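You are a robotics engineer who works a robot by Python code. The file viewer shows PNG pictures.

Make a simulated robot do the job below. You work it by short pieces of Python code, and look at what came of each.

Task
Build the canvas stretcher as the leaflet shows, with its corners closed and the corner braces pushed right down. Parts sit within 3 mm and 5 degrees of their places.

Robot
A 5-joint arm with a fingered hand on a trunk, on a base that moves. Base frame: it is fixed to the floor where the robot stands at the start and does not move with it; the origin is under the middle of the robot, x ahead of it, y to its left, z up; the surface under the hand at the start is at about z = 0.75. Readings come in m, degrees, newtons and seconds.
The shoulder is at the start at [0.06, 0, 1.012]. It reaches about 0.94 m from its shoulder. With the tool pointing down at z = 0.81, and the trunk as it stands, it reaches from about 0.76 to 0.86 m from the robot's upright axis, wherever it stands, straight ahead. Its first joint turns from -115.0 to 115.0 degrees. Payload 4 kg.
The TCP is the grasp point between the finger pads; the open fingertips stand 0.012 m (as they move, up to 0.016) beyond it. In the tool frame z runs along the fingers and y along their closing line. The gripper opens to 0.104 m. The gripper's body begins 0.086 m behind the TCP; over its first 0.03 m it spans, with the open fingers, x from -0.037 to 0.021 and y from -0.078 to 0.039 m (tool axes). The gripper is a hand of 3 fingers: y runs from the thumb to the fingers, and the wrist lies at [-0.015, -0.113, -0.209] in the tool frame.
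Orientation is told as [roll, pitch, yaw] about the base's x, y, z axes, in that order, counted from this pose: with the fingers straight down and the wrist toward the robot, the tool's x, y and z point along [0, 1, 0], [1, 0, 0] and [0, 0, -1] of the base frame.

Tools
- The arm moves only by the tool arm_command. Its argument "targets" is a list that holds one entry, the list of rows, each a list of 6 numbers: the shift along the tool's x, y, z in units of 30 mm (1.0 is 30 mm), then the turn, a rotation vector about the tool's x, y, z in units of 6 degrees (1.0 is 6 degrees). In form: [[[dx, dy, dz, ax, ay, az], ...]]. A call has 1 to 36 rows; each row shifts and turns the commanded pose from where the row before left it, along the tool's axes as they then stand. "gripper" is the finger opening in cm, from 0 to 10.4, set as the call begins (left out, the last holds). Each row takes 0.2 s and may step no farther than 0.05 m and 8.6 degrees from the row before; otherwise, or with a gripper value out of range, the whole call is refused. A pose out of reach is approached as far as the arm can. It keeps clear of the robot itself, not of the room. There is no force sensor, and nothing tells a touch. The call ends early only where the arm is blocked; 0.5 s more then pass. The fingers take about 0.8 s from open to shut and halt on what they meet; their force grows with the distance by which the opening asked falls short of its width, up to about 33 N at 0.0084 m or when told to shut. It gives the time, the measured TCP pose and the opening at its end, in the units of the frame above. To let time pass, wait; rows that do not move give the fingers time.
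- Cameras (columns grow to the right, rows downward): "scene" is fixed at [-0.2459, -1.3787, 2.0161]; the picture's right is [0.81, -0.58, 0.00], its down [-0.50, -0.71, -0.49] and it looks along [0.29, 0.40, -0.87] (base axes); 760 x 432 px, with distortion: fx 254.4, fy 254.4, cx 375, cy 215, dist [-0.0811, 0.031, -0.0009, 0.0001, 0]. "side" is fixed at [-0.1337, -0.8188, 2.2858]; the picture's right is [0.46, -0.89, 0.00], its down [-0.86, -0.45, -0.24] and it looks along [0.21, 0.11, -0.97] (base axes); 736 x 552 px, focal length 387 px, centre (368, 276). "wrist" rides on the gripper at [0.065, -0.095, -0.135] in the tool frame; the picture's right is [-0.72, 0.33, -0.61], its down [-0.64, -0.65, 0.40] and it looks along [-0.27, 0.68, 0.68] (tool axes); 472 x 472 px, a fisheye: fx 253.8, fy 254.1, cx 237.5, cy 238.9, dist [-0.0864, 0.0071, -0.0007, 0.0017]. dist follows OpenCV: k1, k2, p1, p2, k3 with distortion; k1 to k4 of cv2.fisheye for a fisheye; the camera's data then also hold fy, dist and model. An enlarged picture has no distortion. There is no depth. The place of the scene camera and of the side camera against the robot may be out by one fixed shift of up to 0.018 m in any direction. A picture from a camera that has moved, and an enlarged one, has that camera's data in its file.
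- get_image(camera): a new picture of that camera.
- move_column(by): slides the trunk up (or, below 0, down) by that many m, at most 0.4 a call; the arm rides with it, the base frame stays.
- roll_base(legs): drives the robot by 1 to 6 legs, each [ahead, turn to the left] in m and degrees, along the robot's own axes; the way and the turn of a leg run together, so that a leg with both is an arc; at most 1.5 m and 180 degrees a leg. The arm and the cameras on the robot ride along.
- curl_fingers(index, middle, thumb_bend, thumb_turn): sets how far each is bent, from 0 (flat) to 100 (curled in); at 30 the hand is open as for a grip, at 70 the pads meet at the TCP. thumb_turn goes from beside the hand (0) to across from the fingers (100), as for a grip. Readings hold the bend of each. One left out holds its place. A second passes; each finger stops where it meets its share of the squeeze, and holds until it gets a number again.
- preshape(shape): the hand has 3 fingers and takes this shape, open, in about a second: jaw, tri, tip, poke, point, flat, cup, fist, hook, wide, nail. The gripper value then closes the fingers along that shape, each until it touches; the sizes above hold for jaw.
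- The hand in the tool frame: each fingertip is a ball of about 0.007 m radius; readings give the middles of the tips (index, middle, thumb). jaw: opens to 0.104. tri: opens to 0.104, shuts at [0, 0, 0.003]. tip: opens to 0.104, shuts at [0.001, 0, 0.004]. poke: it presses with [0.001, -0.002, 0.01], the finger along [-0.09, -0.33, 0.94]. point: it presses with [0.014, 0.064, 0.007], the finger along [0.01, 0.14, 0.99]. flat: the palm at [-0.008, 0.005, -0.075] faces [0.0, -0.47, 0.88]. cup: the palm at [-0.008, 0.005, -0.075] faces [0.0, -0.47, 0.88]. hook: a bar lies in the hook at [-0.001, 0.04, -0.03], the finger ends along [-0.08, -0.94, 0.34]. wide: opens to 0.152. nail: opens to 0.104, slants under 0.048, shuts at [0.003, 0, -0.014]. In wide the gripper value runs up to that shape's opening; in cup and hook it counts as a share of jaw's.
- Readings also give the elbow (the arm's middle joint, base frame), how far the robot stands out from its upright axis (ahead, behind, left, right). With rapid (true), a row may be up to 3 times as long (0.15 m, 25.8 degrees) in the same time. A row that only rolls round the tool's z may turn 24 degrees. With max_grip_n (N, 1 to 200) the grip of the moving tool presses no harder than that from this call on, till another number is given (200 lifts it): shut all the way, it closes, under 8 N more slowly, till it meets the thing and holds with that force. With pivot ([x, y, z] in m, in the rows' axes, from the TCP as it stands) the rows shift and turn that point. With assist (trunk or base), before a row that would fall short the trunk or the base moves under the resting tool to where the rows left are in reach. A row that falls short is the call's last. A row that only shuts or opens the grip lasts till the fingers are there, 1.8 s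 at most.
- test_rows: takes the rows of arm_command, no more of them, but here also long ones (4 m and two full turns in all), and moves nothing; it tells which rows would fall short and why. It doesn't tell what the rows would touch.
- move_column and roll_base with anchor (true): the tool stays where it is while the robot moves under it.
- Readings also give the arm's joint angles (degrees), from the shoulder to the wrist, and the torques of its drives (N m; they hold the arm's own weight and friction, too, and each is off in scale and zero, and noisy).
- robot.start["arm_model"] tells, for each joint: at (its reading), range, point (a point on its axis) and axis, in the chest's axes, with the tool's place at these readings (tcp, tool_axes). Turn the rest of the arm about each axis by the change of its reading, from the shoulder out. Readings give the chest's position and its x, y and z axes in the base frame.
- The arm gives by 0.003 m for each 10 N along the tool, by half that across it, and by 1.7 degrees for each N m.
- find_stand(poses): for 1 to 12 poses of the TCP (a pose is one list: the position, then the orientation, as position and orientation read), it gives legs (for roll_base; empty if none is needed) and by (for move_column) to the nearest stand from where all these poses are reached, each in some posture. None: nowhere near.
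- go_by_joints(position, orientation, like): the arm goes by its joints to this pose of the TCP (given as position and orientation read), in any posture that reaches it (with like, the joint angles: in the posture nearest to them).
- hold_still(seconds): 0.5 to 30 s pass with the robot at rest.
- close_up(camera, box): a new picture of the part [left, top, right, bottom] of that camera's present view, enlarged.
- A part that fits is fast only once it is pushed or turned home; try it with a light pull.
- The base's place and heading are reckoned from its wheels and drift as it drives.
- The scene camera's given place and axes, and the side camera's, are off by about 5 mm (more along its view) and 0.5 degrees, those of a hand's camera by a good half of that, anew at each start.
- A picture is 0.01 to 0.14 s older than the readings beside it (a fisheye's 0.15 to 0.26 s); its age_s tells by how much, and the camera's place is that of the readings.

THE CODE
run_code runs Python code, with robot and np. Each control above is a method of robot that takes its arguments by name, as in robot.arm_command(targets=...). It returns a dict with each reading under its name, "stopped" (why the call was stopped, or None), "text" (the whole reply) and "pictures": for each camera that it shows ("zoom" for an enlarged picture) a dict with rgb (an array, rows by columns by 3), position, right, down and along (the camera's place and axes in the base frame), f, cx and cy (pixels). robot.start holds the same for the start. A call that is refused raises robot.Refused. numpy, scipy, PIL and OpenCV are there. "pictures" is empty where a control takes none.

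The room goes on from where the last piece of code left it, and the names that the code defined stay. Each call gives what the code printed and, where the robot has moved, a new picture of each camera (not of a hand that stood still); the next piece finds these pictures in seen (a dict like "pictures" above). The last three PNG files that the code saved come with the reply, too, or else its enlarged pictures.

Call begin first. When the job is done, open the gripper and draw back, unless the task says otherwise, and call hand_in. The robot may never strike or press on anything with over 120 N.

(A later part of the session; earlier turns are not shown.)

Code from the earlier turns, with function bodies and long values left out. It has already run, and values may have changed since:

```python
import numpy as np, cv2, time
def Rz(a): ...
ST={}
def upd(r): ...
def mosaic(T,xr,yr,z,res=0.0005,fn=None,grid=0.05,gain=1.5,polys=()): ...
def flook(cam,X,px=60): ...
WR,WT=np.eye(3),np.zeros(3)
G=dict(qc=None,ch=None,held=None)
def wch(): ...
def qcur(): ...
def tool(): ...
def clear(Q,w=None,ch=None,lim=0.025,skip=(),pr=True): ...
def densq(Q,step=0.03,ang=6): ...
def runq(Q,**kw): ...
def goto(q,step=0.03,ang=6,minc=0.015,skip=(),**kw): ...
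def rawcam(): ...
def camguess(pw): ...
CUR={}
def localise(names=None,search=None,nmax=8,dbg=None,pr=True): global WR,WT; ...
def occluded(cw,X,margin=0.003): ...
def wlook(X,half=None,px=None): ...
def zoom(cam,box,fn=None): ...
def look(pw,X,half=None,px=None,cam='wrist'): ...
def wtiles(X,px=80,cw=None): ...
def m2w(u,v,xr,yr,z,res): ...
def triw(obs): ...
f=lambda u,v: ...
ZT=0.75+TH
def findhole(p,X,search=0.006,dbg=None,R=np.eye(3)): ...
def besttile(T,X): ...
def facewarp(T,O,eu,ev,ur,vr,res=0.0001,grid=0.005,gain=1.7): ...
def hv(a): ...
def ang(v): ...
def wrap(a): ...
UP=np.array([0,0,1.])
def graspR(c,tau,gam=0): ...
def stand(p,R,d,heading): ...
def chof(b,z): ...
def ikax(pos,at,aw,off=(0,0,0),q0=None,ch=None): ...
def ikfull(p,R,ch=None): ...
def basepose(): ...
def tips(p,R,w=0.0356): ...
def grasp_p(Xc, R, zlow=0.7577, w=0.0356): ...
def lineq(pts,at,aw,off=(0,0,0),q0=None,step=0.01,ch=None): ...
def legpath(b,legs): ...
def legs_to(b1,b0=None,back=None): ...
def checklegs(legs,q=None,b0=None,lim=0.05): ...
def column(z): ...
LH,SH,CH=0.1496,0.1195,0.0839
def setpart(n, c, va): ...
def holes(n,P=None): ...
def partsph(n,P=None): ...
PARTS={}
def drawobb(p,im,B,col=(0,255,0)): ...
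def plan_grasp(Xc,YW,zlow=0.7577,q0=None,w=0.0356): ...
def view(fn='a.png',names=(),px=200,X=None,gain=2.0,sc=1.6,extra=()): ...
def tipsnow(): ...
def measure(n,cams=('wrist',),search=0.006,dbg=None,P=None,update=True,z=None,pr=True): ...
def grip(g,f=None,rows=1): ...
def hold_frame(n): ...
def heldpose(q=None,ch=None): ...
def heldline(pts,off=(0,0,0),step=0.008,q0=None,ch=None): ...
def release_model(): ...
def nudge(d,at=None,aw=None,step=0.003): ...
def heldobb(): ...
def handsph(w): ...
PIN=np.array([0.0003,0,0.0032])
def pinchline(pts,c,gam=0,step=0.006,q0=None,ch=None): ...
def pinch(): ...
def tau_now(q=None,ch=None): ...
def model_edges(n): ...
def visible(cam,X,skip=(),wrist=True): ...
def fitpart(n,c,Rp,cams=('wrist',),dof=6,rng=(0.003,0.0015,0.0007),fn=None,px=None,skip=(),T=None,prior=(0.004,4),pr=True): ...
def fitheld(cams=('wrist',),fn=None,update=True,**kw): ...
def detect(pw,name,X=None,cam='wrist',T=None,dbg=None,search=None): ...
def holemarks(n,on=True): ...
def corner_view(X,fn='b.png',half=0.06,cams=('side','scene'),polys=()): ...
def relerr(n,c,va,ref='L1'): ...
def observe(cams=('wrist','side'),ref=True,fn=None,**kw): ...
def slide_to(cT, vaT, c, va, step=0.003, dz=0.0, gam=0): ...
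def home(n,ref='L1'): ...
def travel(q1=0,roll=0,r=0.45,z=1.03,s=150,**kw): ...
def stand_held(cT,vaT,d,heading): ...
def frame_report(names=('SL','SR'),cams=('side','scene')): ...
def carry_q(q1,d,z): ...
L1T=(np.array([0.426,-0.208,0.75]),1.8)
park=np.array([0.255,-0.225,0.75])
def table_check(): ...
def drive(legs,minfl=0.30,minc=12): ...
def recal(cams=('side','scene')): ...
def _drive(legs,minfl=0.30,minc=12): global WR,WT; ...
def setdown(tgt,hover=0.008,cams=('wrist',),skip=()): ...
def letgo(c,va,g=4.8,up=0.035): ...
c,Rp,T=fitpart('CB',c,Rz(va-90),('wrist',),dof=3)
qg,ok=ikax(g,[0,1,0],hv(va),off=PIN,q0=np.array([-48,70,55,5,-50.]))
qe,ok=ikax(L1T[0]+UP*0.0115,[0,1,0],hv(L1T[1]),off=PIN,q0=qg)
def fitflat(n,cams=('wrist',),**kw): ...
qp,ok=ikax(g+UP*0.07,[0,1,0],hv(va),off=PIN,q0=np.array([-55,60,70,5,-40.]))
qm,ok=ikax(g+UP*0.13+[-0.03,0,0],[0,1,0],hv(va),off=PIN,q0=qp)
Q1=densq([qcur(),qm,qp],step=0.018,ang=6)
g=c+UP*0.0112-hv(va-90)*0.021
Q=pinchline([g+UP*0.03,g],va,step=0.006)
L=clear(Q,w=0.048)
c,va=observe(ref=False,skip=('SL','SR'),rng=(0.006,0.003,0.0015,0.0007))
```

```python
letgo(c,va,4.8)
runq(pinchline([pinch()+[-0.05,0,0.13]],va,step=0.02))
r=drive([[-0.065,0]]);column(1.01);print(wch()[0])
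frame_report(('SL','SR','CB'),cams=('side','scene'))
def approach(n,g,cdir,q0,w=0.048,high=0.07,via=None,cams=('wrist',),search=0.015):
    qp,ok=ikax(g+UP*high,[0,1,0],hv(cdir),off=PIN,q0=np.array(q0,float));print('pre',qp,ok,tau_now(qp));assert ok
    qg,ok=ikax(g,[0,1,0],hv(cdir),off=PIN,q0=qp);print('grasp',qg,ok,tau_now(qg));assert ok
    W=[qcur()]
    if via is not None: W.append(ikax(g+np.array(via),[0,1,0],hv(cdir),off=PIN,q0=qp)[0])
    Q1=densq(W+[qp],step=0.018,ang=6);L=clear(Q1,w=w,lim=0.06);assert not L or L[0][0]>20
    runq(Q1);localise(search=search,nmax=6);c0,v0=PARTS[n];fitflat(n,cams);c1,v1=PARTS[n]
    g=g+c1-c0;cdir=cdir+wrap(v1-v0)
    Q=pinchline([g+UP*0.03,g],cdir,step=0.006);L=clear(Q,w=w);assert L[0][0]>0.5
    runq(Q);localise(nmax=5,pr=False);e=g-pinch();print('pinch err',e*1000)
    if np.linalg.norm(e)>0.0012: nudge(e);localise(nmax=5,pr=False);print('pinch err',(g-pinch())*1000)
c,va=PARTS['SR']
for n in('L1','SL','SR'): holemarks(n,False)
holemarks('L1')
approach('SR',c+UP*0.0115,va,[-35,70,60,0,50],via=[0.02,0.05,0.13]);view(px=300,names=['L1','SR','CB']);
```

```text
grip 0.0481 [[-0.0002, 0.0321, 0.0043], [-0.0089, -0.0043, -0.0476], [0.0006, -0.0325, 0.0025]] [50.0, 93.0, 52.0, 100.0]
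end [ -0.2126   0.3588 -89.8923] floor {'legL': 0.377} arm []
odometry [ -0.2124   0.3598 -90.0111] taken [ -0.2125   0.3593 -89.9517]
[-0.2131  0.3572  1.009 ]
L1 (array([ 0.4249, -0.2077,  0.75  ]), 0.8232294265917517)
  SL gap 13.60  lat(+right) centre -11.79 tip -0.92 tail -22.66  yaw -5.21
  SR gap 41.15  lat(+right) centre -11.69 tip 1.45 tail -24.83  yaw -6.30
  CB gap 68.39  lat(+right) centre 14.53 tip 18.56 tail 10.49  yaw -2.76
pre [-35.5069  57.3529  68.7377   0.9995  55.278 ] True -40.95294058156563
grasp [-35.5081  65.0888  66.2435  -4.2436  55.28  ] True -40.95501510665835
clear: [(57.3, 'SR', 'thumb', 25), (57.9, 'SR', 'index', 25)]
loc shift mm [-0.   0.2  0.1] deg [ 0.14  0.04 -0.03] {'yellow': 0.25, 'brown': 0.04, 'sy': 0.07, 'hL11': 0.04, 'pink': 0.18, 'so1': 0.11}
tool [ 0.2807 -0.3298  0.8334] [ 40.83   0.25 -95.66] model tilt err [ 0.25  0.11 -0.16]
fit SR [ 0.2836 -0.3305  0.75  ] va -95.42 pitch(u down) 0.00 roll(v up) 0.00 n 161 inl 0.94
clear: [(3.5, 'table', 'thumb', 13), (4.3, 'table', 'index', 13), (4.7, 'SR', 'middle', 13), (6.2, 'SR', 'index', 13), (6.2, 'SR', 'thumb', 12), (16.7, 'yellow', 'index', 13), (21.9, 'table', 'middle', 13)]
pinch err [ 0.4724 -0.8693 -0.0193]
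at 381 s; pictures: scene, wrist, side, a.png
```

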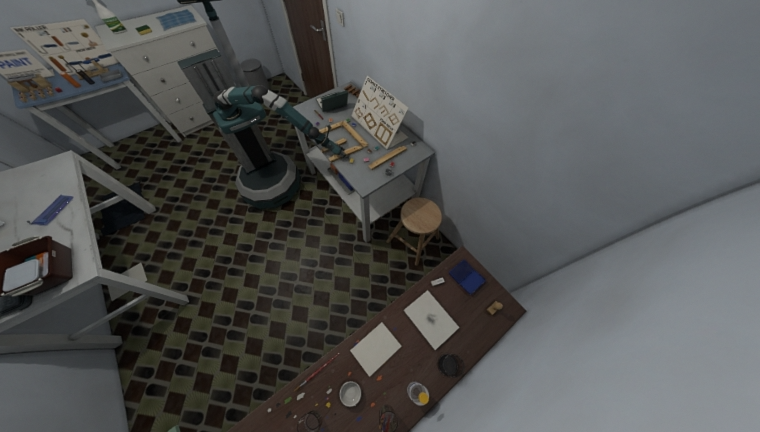

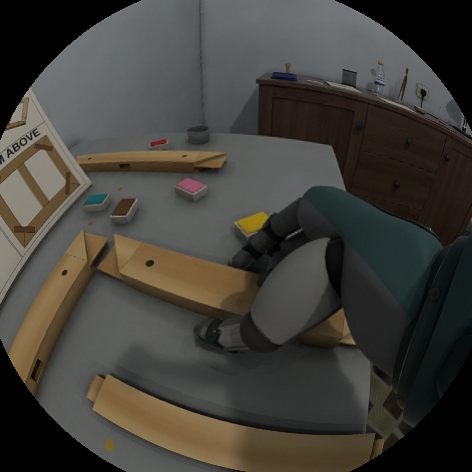

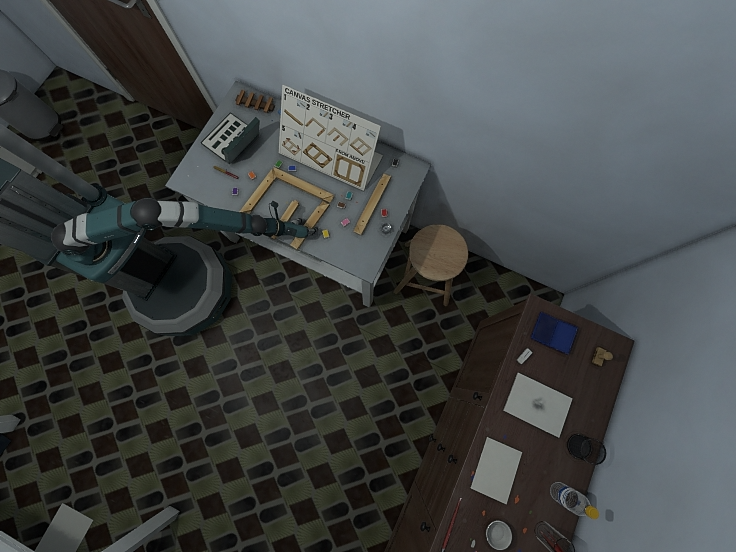

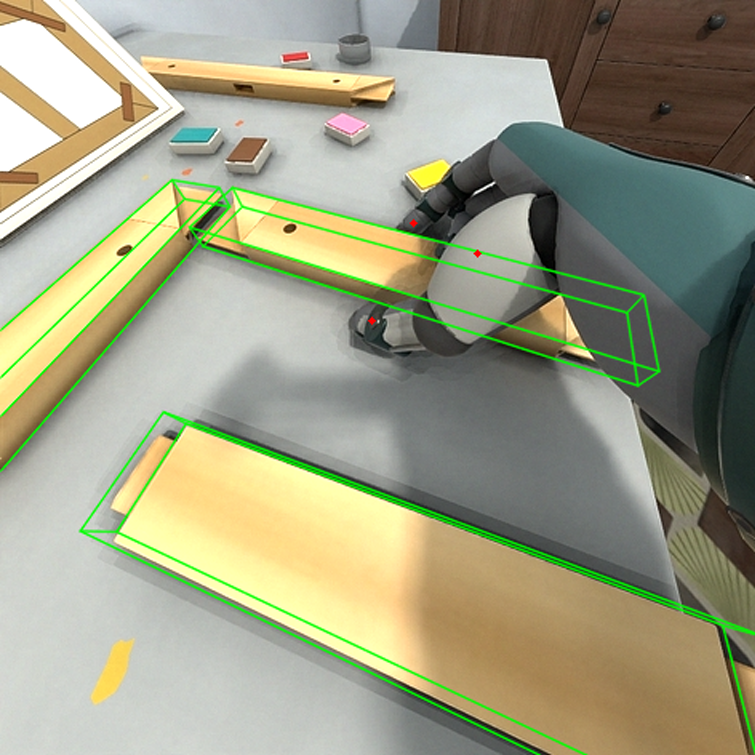

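```python
def insert(n,steps,sign,c,va,skip=('L1',),cams=('wrist','side')):
    for gap,lat in steps:
        hc,hva=home(n);u1=hv(PARTS['L1'][1]-90);v1=hv(PARTS['L1'][1]);old=PARTS['L1']
        slide_to(hc-v1*gap+u1*lat*sign,hva,c,va,step=0.002 if gap>0.003 else 0.001,dz=-float(np.clip(c[2]-0.7499,0,0.001)))
        c,va=observe(cams,skip=skip,rng=(0.005,0.002,0.0007));g_,l_,y_=relerr(n,c,va)
        if np.linalg.norm(PARTS['L1'][0]-old[0])>0.0007: print('L1 moved');break
        if n[0]=='S' and gap>0.036 and sign*(l_-np.radians(y_)*SH)<-0.0002: print('tip inward');break
    return c,va
grip(0,7);hold_frame('SR');c,va=observe(ref=False)
c,va=insert('SR',[(0.043,0.0012),(0.039,0.001),(0.027,0.001),(0.013,0.0009),(0.004,0.0008),(-0.0002,0.0006)],1,c,va)
corner_view([0.41,-0.34,ZT],half=0.045)
```

```text
grip 0.0281 [[-0.0002, 0.0216, 0.0049], [-0.0091, -0.0046, -0.0534], [-0.0004, -0.0236, 0.0026]] [58.0, 97.0, 58.0, 100.0]
fit SR [ 0.2831 -0.3292  0.7501] va -94.81 pitch(u down) 0.07 roll(v up) 0.39 n 304 inl 0.97
fit SR [ 0.2819 -0.344   0.7502] va -91.15 pitch(u down) 0.04 roll(v up) 0.35 n 325 inl 1.00
  L1 (array([ 0.4249, -0.2077,  0.75  ]), 0.8249293077578272)
  SR gap 42.98  lat(+right) centre 2.19 tip 6.31 tail -1.94  yaw -1.98
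fit SR [ 0.2859 -0.3431  0.7499] va -88.35 pitch(u down) 0.13 roll(v up) 0.51 n 339 inl 1.00
  L1 (array([ 0.4249, -0.2077,  0.75  ]), 0.8272419610121915)
  SR gap 38.93  lat(+right) centre 1.32 tip -0.39 tail 3.04  yaw 0.82
tip inward
at 387 s; pictures: scene, wrist, side, b.png
```

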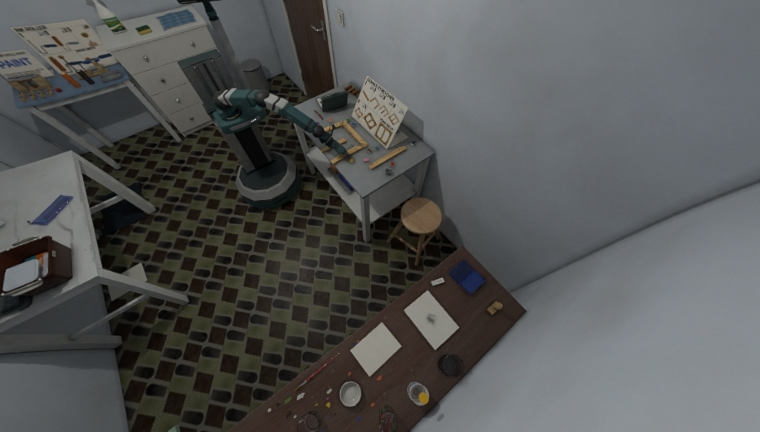

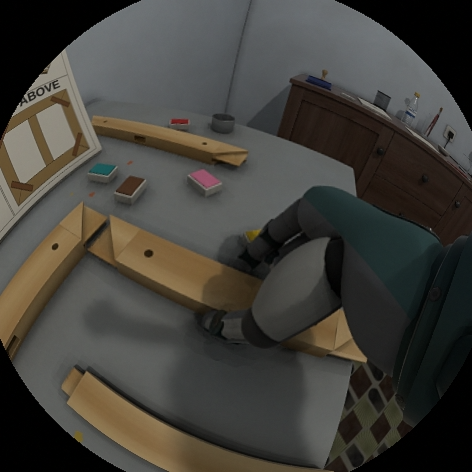

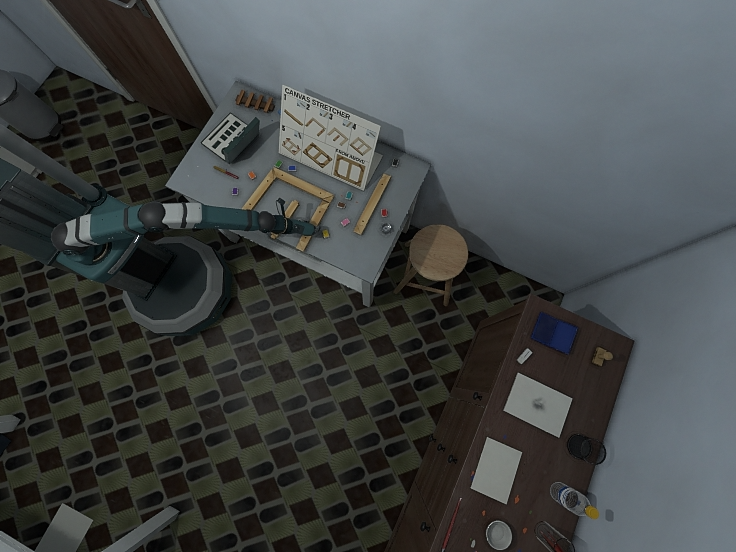

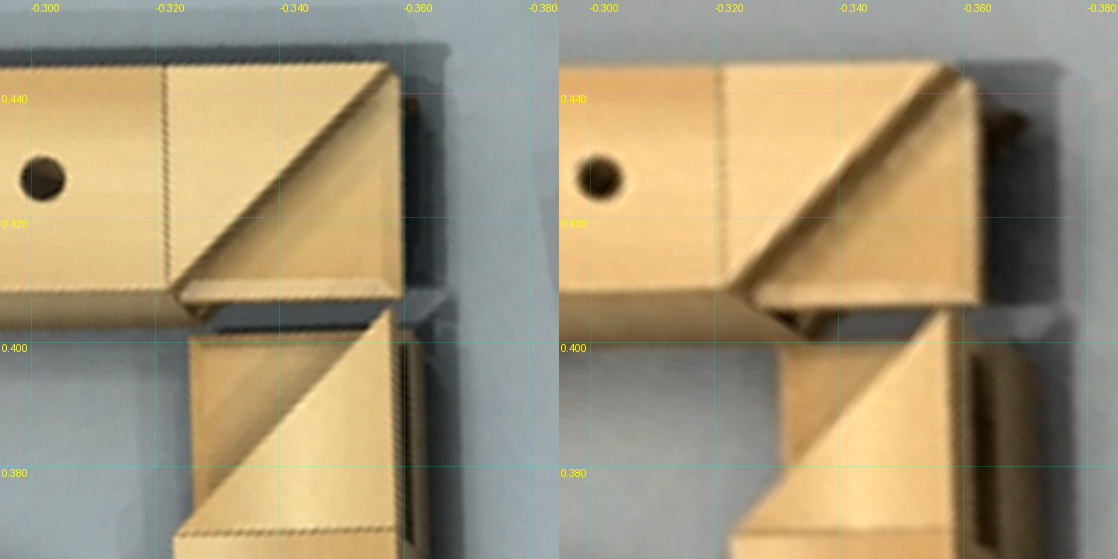

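```python
def insert(n,steps,sign,c,va,skip=('L1',),cams=('wrist','side'),k=0.7):
    for gap,lat in steps:
        hc,hva=home(n);u1=hv(PARTS['L1'][1]-90);v1=hv(PARTS['L1'][1]);old=PARTS['L1']
        slide_to(hc-v1*gap+u1*lat*sign,va+k*wrap(hva-va),c,va,step=0.002 if gap>0.003 else 0.001,dz=-float(np.clip(c[2]-0.7499,0,0.001)))
        c,va=observe(cams,skip=skip,rng=(0.005,0.002,0.0007));g_,l_,y_=relerr(n,c,va)
        if np.linalg.norm(PARTS['L1'][0]-old[0])>0.0007: print('L1 moved');break
        if n[0]=='S' and gap>0.036 and sign*(l_-np.radians(y_)*SH)<-0.0002: print('tip inward');break
    return c,va
c,va=insert('SR',[(0.038,0.0014),(0.027,0.0012),(0.013,0.001),(0.004,0.0008),(-0.0002,0.0006)],1,c,va)
corner_view([0.41,-0.34,ZT],half=0.045)
```

```text
fit SR [ 0.2866 -0.3427  0.7499] va -88.18 pitch(u down) 0.12 roll(v up) 0.49 n 334 inl 1.00
  L1 (array([ 0.4249, -0.2077,  0.75  ]), 0.8250318745651555)
  SR gap 38.26  lat(+right) centre 0.97 tip -1.10 tail 3.03  yaw 0.99
tip inward
at 388 s; pictures: scene, wrist, side, b.png
```

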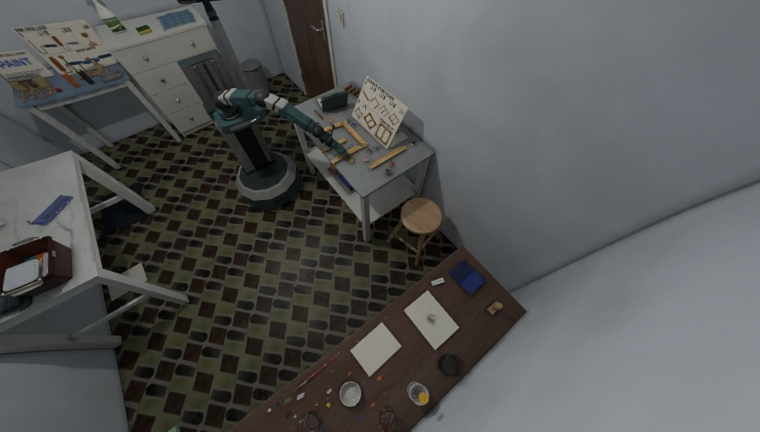

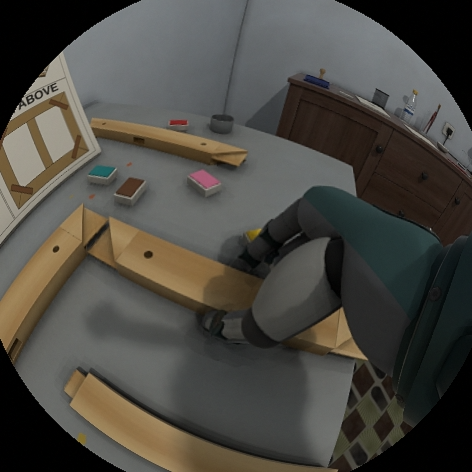

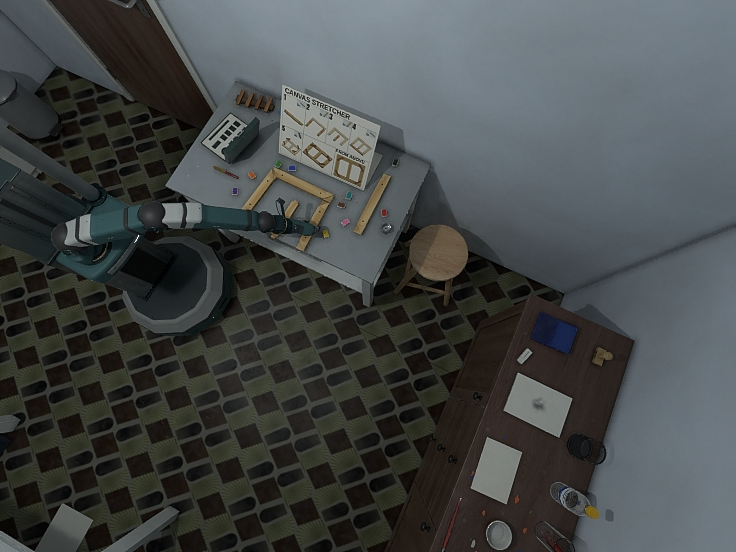

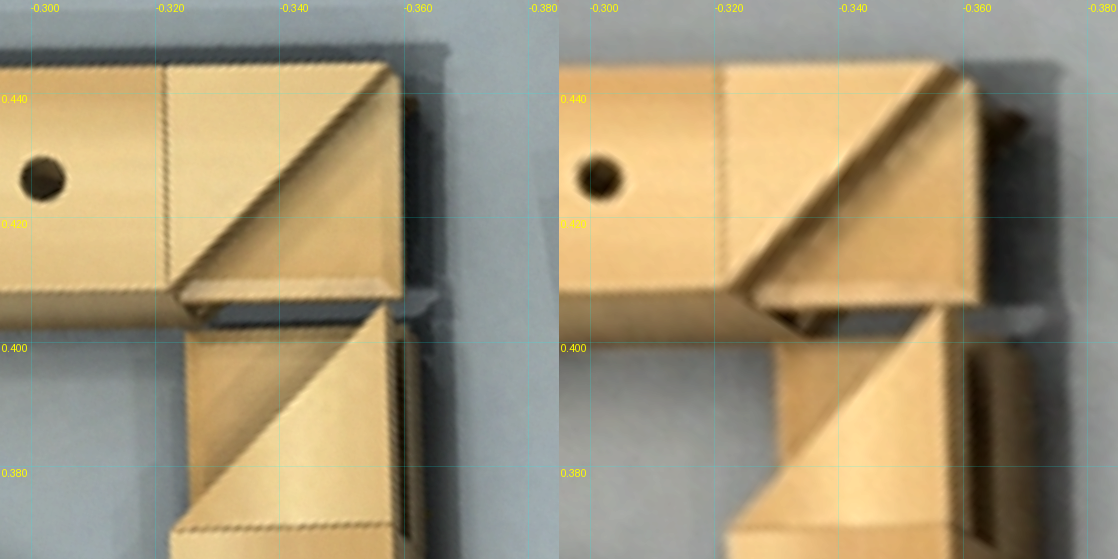

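```python
print('hand c',ang(CUR['R'][:,1]),'bar',va,ST['fingertips'])
c,va=insert('SR',[(0.039,0.0014)],1,c,va,k=1.2)
print('hand c',ang(CUR['R'][:,1]),'bar',va,ST['fingertips'])
corner_view([0.41,-0.34,ZT],half=0.045)
```

```text
hand c -88.3174408583967 bar -88.18451861280516 [[-0.0002, 0.0225, 0.0042], [-0.0089, -0.0019, -0.0595], [-0.0012, -0.0237, 0.0029]]
fit SR [ 0.2866 -0.3426  0.7498] va -88.37 pitch(u down) 0.09 roll(v up) 0.50 n 323 inl 0.99
  L1 (array([ 0.4249, -0.2077,  0.75  ]), 0.824202321202165)
  SR gap 38.26  lat(+right) centre 0.89 tip -0.78 tail 2.57  yaw 0.80
tip inward
hand c -89.47243954859952 bar -88.3740621023453 [[-0.0002, 0.0225, 0.0042], [-0.0089, -0.0019, -0.0595], [0.0006, -0.024, 0.0033]]
at 389 s; pictures: scene, wrist, side, b.png
```

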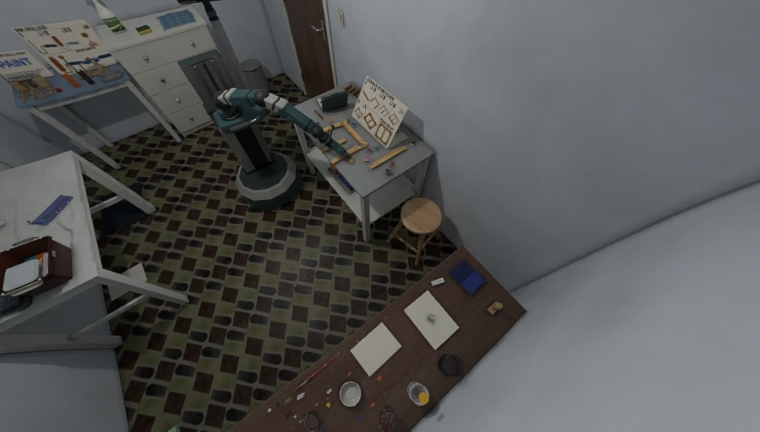

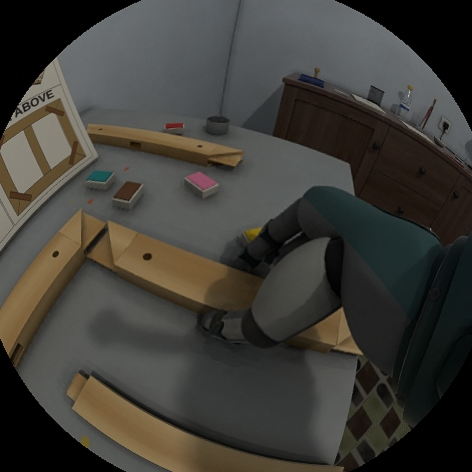

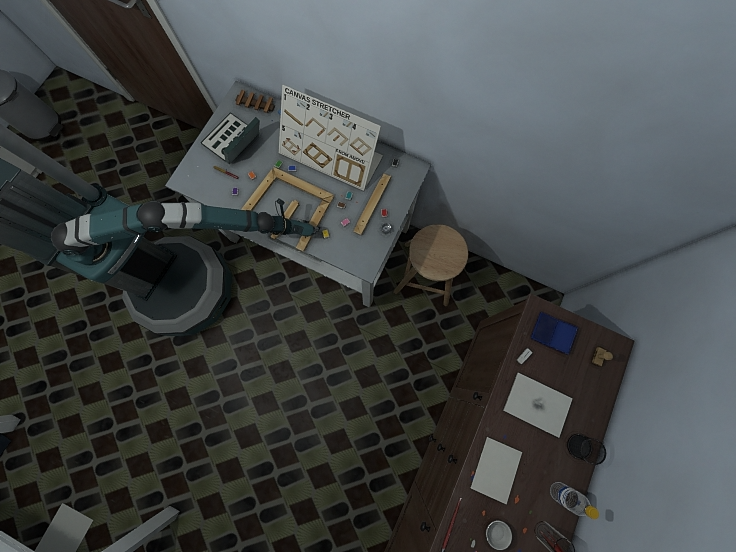

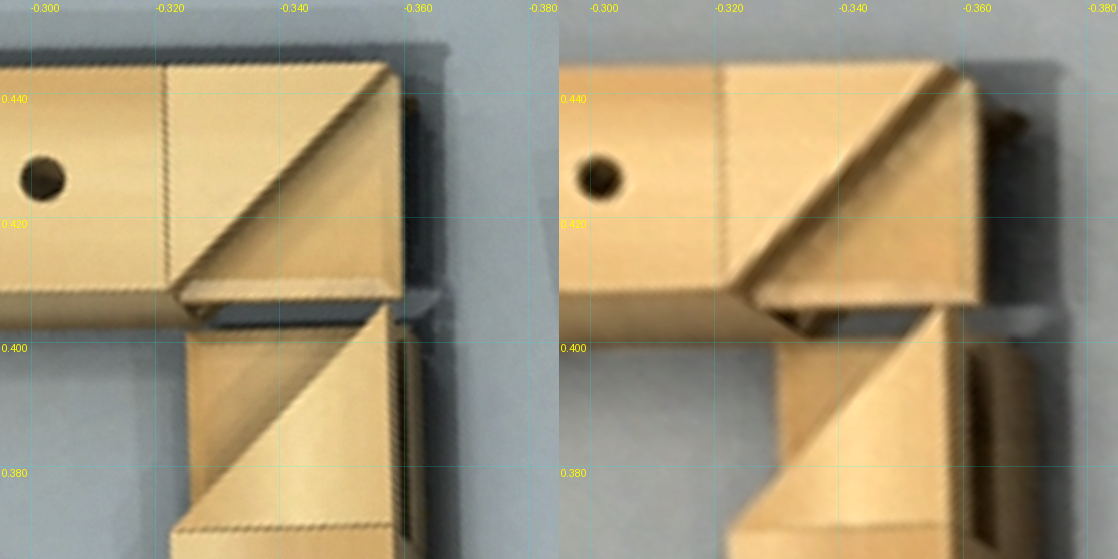

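```python
c,va=insert('SR',[(0.046,0.0018)],1,c,va,k=0)
print('hand c',ang(CUR['R'][:,1]),'bar',va)
c,va=insert('SR',[(0.038,0.0014)],1,c,va,k=0.5)
print('hand c',ang(CUR['R'][:,1]),'bar',va)
corner_view([0.41,-0.34,ZT],half=0.045)
```

```text
fit SR [ 0.279  -0.3435  0.75  ] va -90.13 pitch(u down) 0.08 roll(v up) 0.49 n 324 inl 0.99
  L1 (array([ 0.4249, -0.2077,  0.75  ]), 0.8240419754189361)
  SR gap 45.86  lat(+right) centre 1.70 tip 3.69 tail -0.29  yaw -0.95
hand c -89.57722413680881 bar -90.12894152003093
fit SR [ 0.2864 -0.3431  0.7499] va -90.09 pitch(u down) 0.20 roll(v up) 0.44 n 328 inl 0.98
  L1 (array([ 0.4249, -0.2077,  0.75  ]), 0.8251516415661513)
  SR gap 38.40  lat(+right) centre 1.33 tip 3.25 tail -0.59  yaw -0.92
hand c -89.08304968664568 bar -90.09541576186017
at 392 s; pictures: scene, wrist, side, b.png
```

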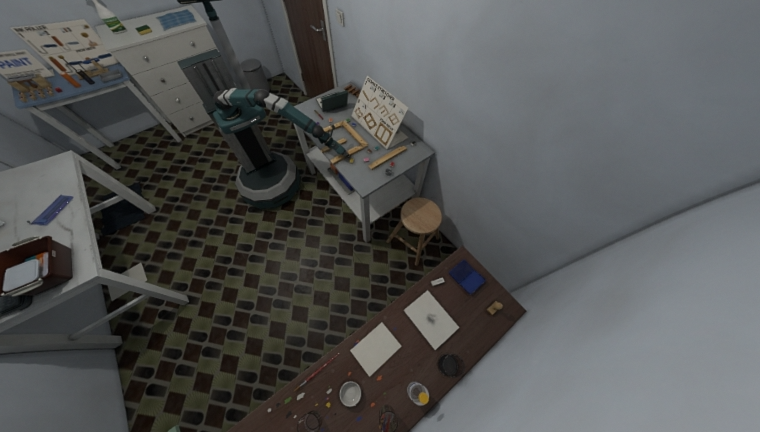

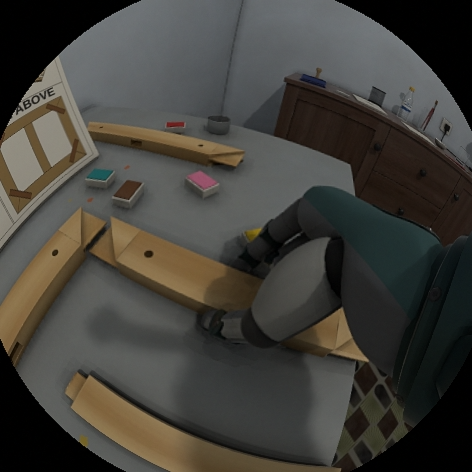

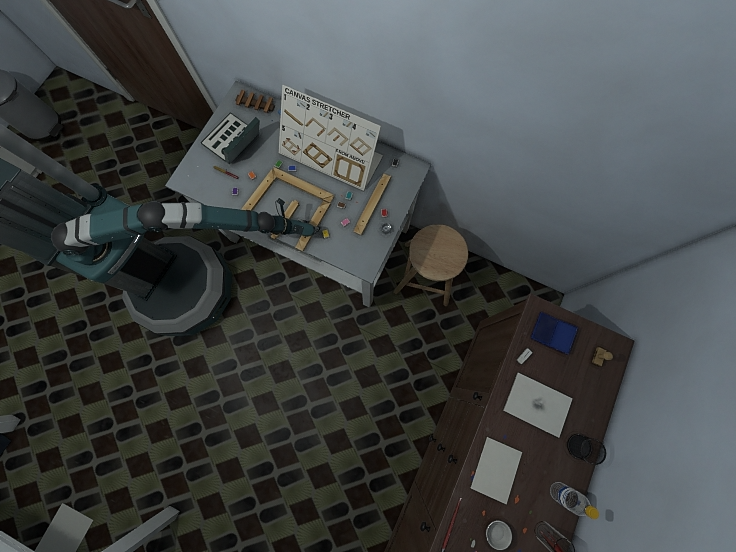

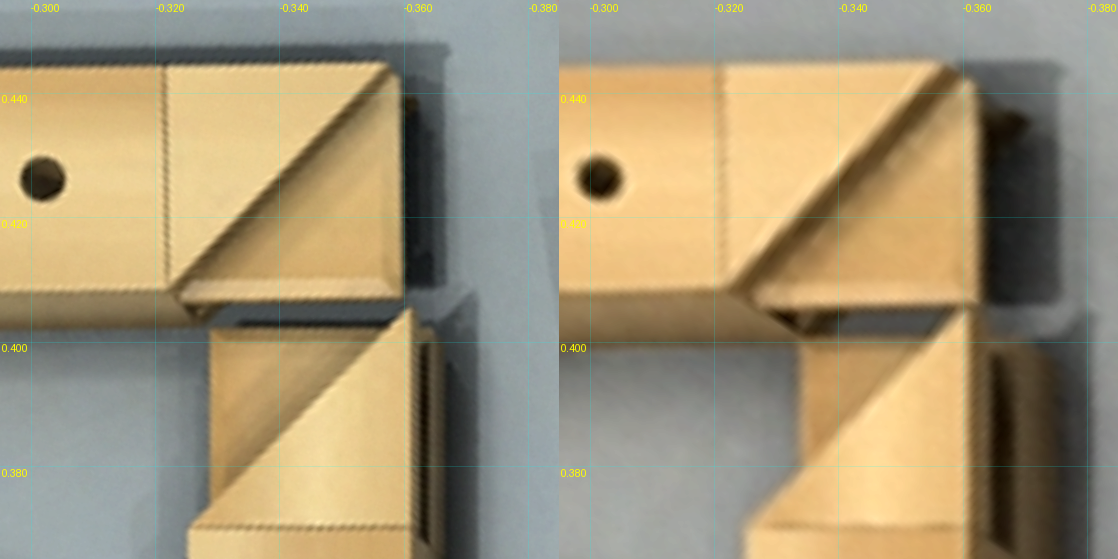

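```python
c,va=insert('SR',[(0.029,0.0012),(0.02,0.001),(0.011,0.0009),(0.004,0.0008),(-0.0002,0.0006)],1,c,va,k=0.4)
print('hand c',ang(CUR['R'][:,1]),'bar',va)
corner_view([0.41,-0.34,ZT],half=0.045)
```

```text
fit SR [ 0.2948 -0.3433  0.75  ] va -88.44 pitch(u down) 0.07 roll(v up) 0.44 n 328 inl 1.00
  L1 (array([ 0.4249, -0.2077,  0.75  ]), 0.8230863696288395)
  SR gap 30.01  lat(+right) centre 1.73 tip 0.19 tail 3.26  yaw 0.74
fit SR [ 0.3062 -0.3426  0.7501] va -89.84 pitch(u down) 0.06 roll(v up) 0.35 n 323 inl 1.00
  L1 (array([ 0.4249, -0.2077,  0.75  ]), 0.8211583120588557)
  SR gap 18.59  lat(+right) centre 1.23 tip 2.60 tail -0.14  yaw -0.66
fit SR [ 0.3139 -0.3423  0.7499] va -89.13 pitch(u down) 0.06 roll(v up) 0.48 n 322 inl 0.97
  L1 (array([ 0.4249, -0.2077,  0.75  ]), 0.8260809252506647)
  SR gap 10.91  lat(+right) centre 1.04 tip 0.94 tail 1.13  yaw 0.04
fit SR [ 0.32   -0.3417  0.75  ] va -88.94 pitch(u down) 0.08 roll(v up) 0.42 n 322 inl 0.99
  L1 (array([ 0.4249, -0.2077,  0.75  ]), 0.8224025025738513)
  SR gap 4.83  lat(+right) centre 0.46 tip -0.05 tail 0.96  yaw 0.24
fit SR [ 0.3253 -0.3412  0.7503] va -89.04 pitch(u down) 0.03 roll(v up) 0.32 n 323 inl 0.99
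  L1 (array([ 0.425 , -0.2076,  0.75  ]), 0.8984884847126864)
  SR gap -0.22  lat(+right) centre -0.00 tip -0.14 tail 0.13  yaw 0.07
hand c -88.79228944955005 bar -89.03621262049133
at 402 s; pictures: scene, wrist, side, b.png
```

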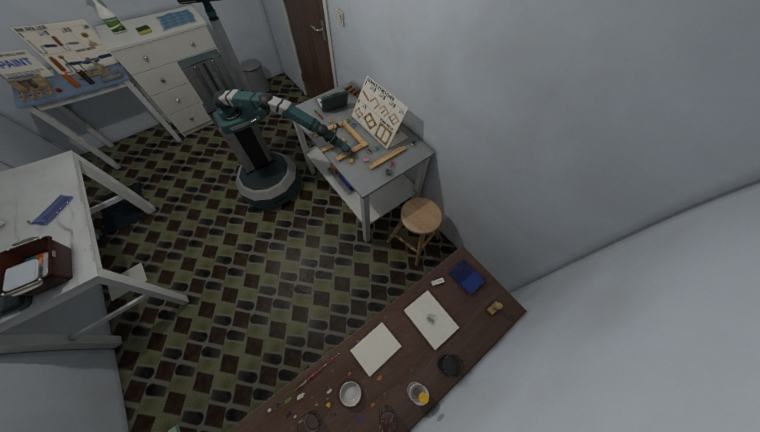

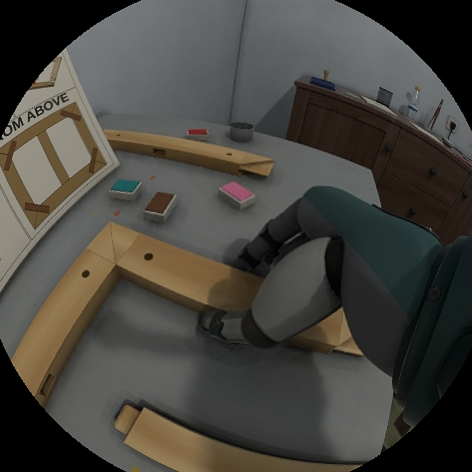

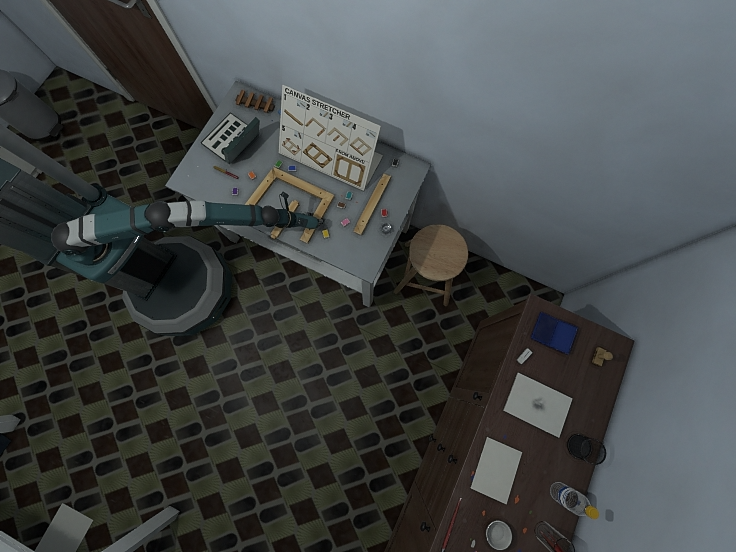

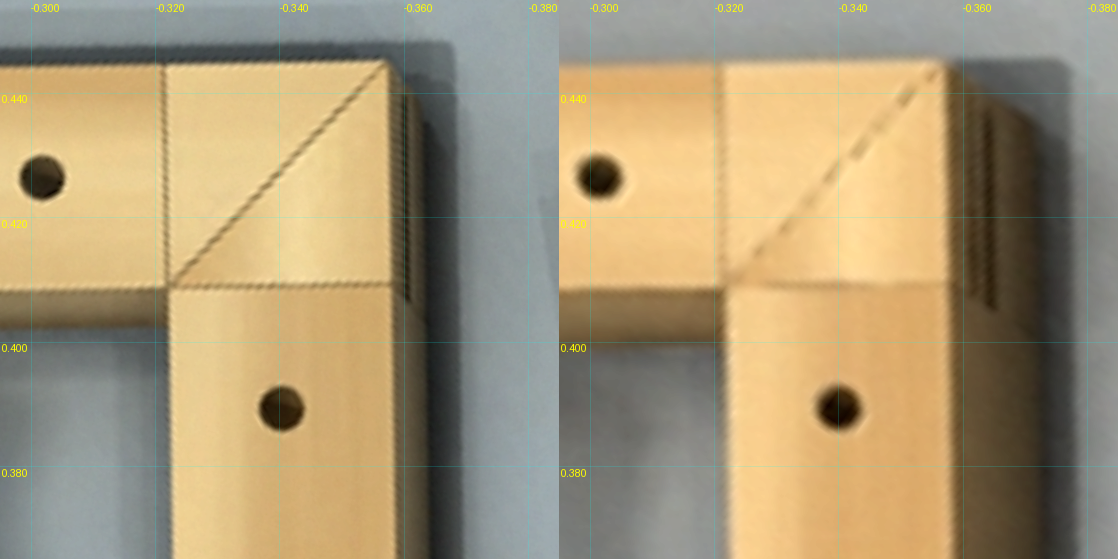

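```python
letgo(c,va,4.8)
runq(pinchline([pinch()+[-0.06,0.04,0.14]],va,step=0.02))
r=drive([[-0.28,0]])
frame_report(('SL','SR'),cams=('side','scene'));holemarks('SL',False)
c,va=PARTS['SL']
approach('SL',c+UP*0.012,va-180,[-35,65,65,0,55],via=[0.0,0.0,0.12],cams=('wrist',));view(px=300,names=['L1','SL','CB']);
```

```text
grip 0.0537 [[0.0006, 0.0331, 0.0036], [-0.0094, -0.0043, -0.048], [0.0005, -0.0358, 0.0029]] [50.0, 93.0, 49.0, 100.0]
end [ -0.2123   0.6385 -90.0568] floor {'legL': 0.379} arm []
odometry [ -0.2158   0.6335 -89.9054] taken [ -0.214    0.636  -89.9811]
L1 (array([ 0.425 , -0.2076,  0.75  ]), 0.9083657214123377)
  SL gap 13.38  lat(+right) centre -11.82 tip -0.55 tail -23.10  yaw -5.41
  SR gap -0.28  lat(+right) centre -0.11 tip -0.16 tail -0.06  yaw 0.02
pre [-36.3588  62.4338  58.4024   6.4524  55.0225] True -40.6756337392881
grasp [-36.3604  70.0789  55.5612   1.6467  55.0252] True -40.67846905797212
clear: [(57.8, 'SL', 'thumb', 8), (58.4, 'SL', 'index', 8)]
loc shift mm [ 1.8 -0.2 -1.2] deg [ 0.03 -0.01 -0.  ] {'purple': 0.02, 'orange': 0.02, 'sb2': 0.07, 'hL10': 0.07, 'green': 0.03, 'blue': 0.03}
tool [ 0.3067 -0.0676  0.8344] [ 40.54  -0.05 -94.51] model tilt err [-0.06  0.14 -0.01]
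fit SL [ 0.3074 -0.066   0.75  ] va 85.50 pitch(u down) 0.00 roll(v up) 0.00 n 205 inl 0.93
clear: [(4.0, 'table', 'thumb', 13), (4.8, 'table', 'index', 13), (5.1, 'SL', 'middle', 13), (6.2, 'SL', 'index', 13), (6.2, 'SL', 'thumb', 12), (22.3, 'table', 'middle', 13)]
pinch err [-0.7345 -0.1112  0.568 ]
at 415 s; pictures: scene, wrist, side, a.png
```

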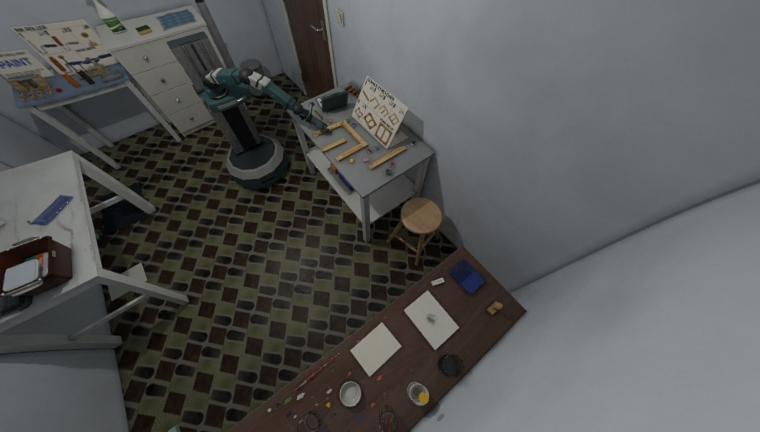

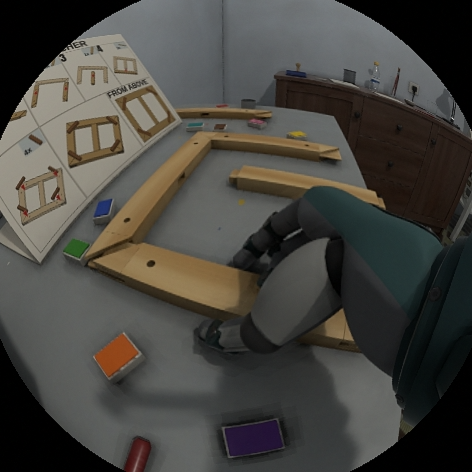

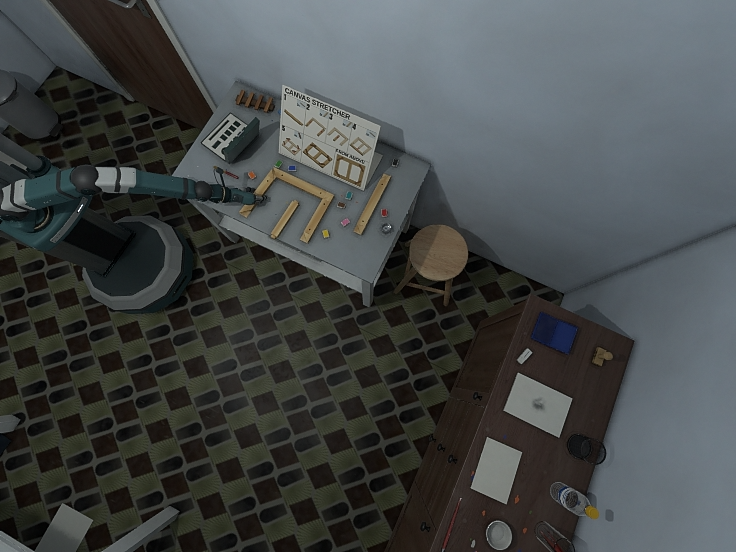

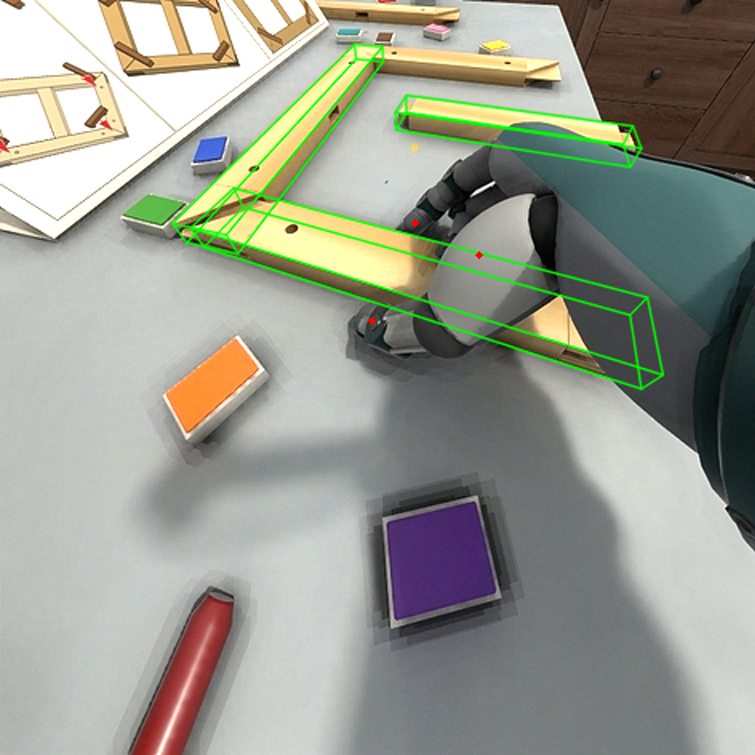

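```python
grip(0,7);hold_frame('SL');c,va=observe(ref=False,skip=('L1',));relerr('SL',c,va)
c,va=insert('SL',[(0.020,0.0055)],-1,c,va,k=1.0);print('hand c',ang(CUR['R'][:,1])+180,'bar',va)
c,va=insert('SL',[(0.014,0.002),(0.008,0.001),(0.003,0.0008)],-1,c,va,k=0.4);print('hand c',ang(CUR['R'][:,1])+180,'bar',va)
corner_view([0.41,-0.075,ZT],half=0.045)
```

```text
grip 0.0335 [[0.0005, 0.0231, 0.0042], [-0.009, -0.0042, -0.0493], [0.0003, -0.0241, 0.0028]] [57.0, 94.0, 57.0, 100.0]
fit SL [ 0.3069 -0.0662  0.7502] va 85.75 pitch(u down) -0.12 roll(v up) -0.28 n 315 inl 1.00
  SL gap 13.84  lat(+right) centre -11.30 tip -0.53 tail -22.07  yaw -5.16
fit SL [ 0.3011 -0.0717  0.7503] va 89.66 pitch(u down) -0.02 roll(v up) -0.26 n 349 inl 0.99
  L1 (array([ 0.4249, -0.2077,  0.75  ]), 0.960889959538008)
  SL gap 19.50  lat(+right) centre -6.05 tip -3.35 tail -8.76  yaw -1.30
hand c 90.52850531029584 bar 89.66429703356272
fit SL [ 0.3064 -0.0759  0.7501] va 90.31 pitch(u down) -0.02 roll(v up) -0.23 n 355 inl 0.98
  L1 (array([ 0.4249, -0.2078,  0.75  ]), 0.959290756631475)
  SL gap 14.31  lat(+right) centre -1.79 tip -0.44 tail -3.15  yaw -0.65
fit SL [ 0.3128 -0.0773  0.75  ] va 92.14 pitch(u down) -0.09 roll(v up) -0.24 n 351 inl 1.00
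  L1 (array([ 0.4249, -0.2077,  0.75  ]), 0.9616008434642822)
  SL gap 7.94  lat(+right) centre -0.34 tip -2.80 tail 2.12  yaw 1.18
fit SL [ 0.317  -0.0763  0.7501] va 91.76 pitch(u down) -0.02 roll(v up) -0.23 n 346 inl 1.00
  L1 (array([ 0.4249, -0.2077,  0.75  ]), 0.9591978625513775)
  SL gap 3.73  lat(+right) centre -1.20 tip -2.87 tail 0.47  yaw 0.80
hand c 90.83756604729734 bar 91.76038047049566
at 424 s; pictures: scene, wrist, side, b.png
```

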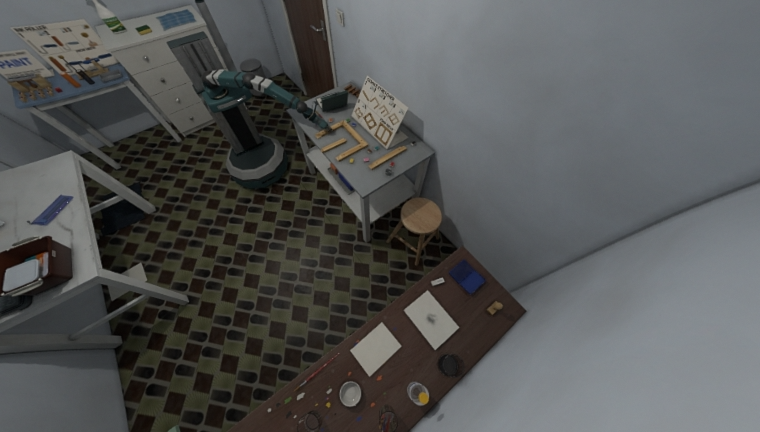

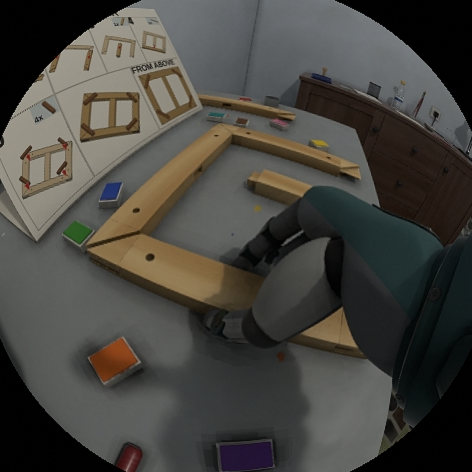

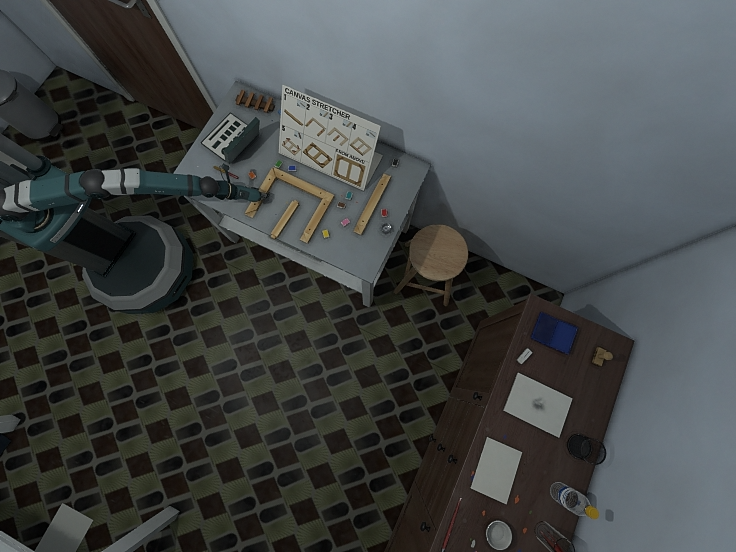

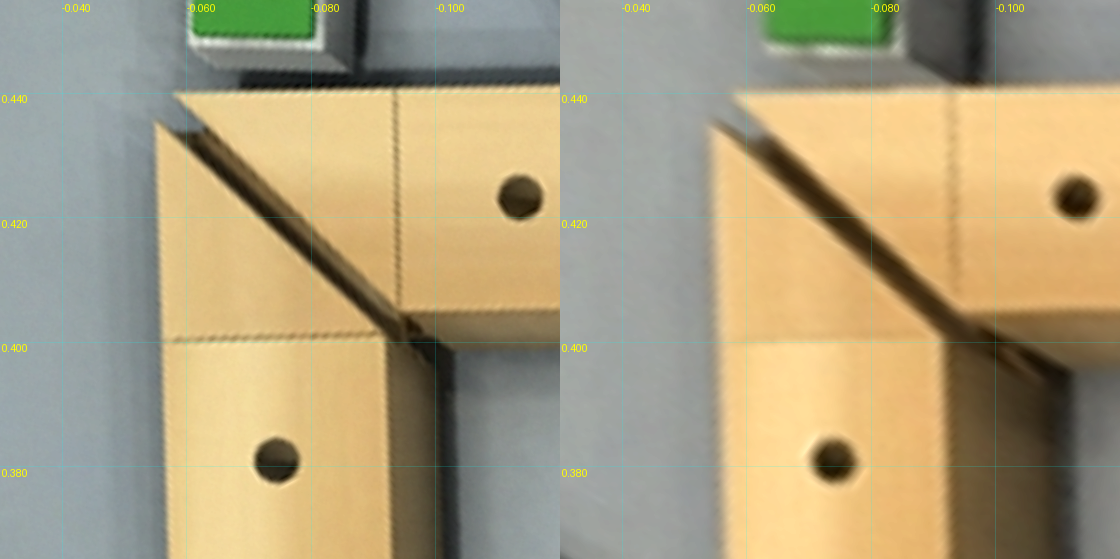

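```python
c,va=insert('SL',[(0.0,0.0005)],-1,c,va,k=0.4);print('hand c',ang(CUR['R'][:,1])+180,'bar',va)
corner_view([0.41,-0.075,ZT],half=0.045)
```

```text
fit SL [ 0.3213 -0.0776  0.75  ] va 90.81 pitch(u down) 0.08 roll(v up) -0.15 n 343 inl 0.99
  L1 (array([ 0.4254, -0.208 ,  0.75  ]), 0.7601013256653459)
  SL gap 0.33  lat(+right) centre 0.22 tip 0.11 tail 0.32  yaw 0.05
hand c 90.65058202721666 bar 90.80941135874782
at 426 s; pictures: scene, wrist, side, b.png
```

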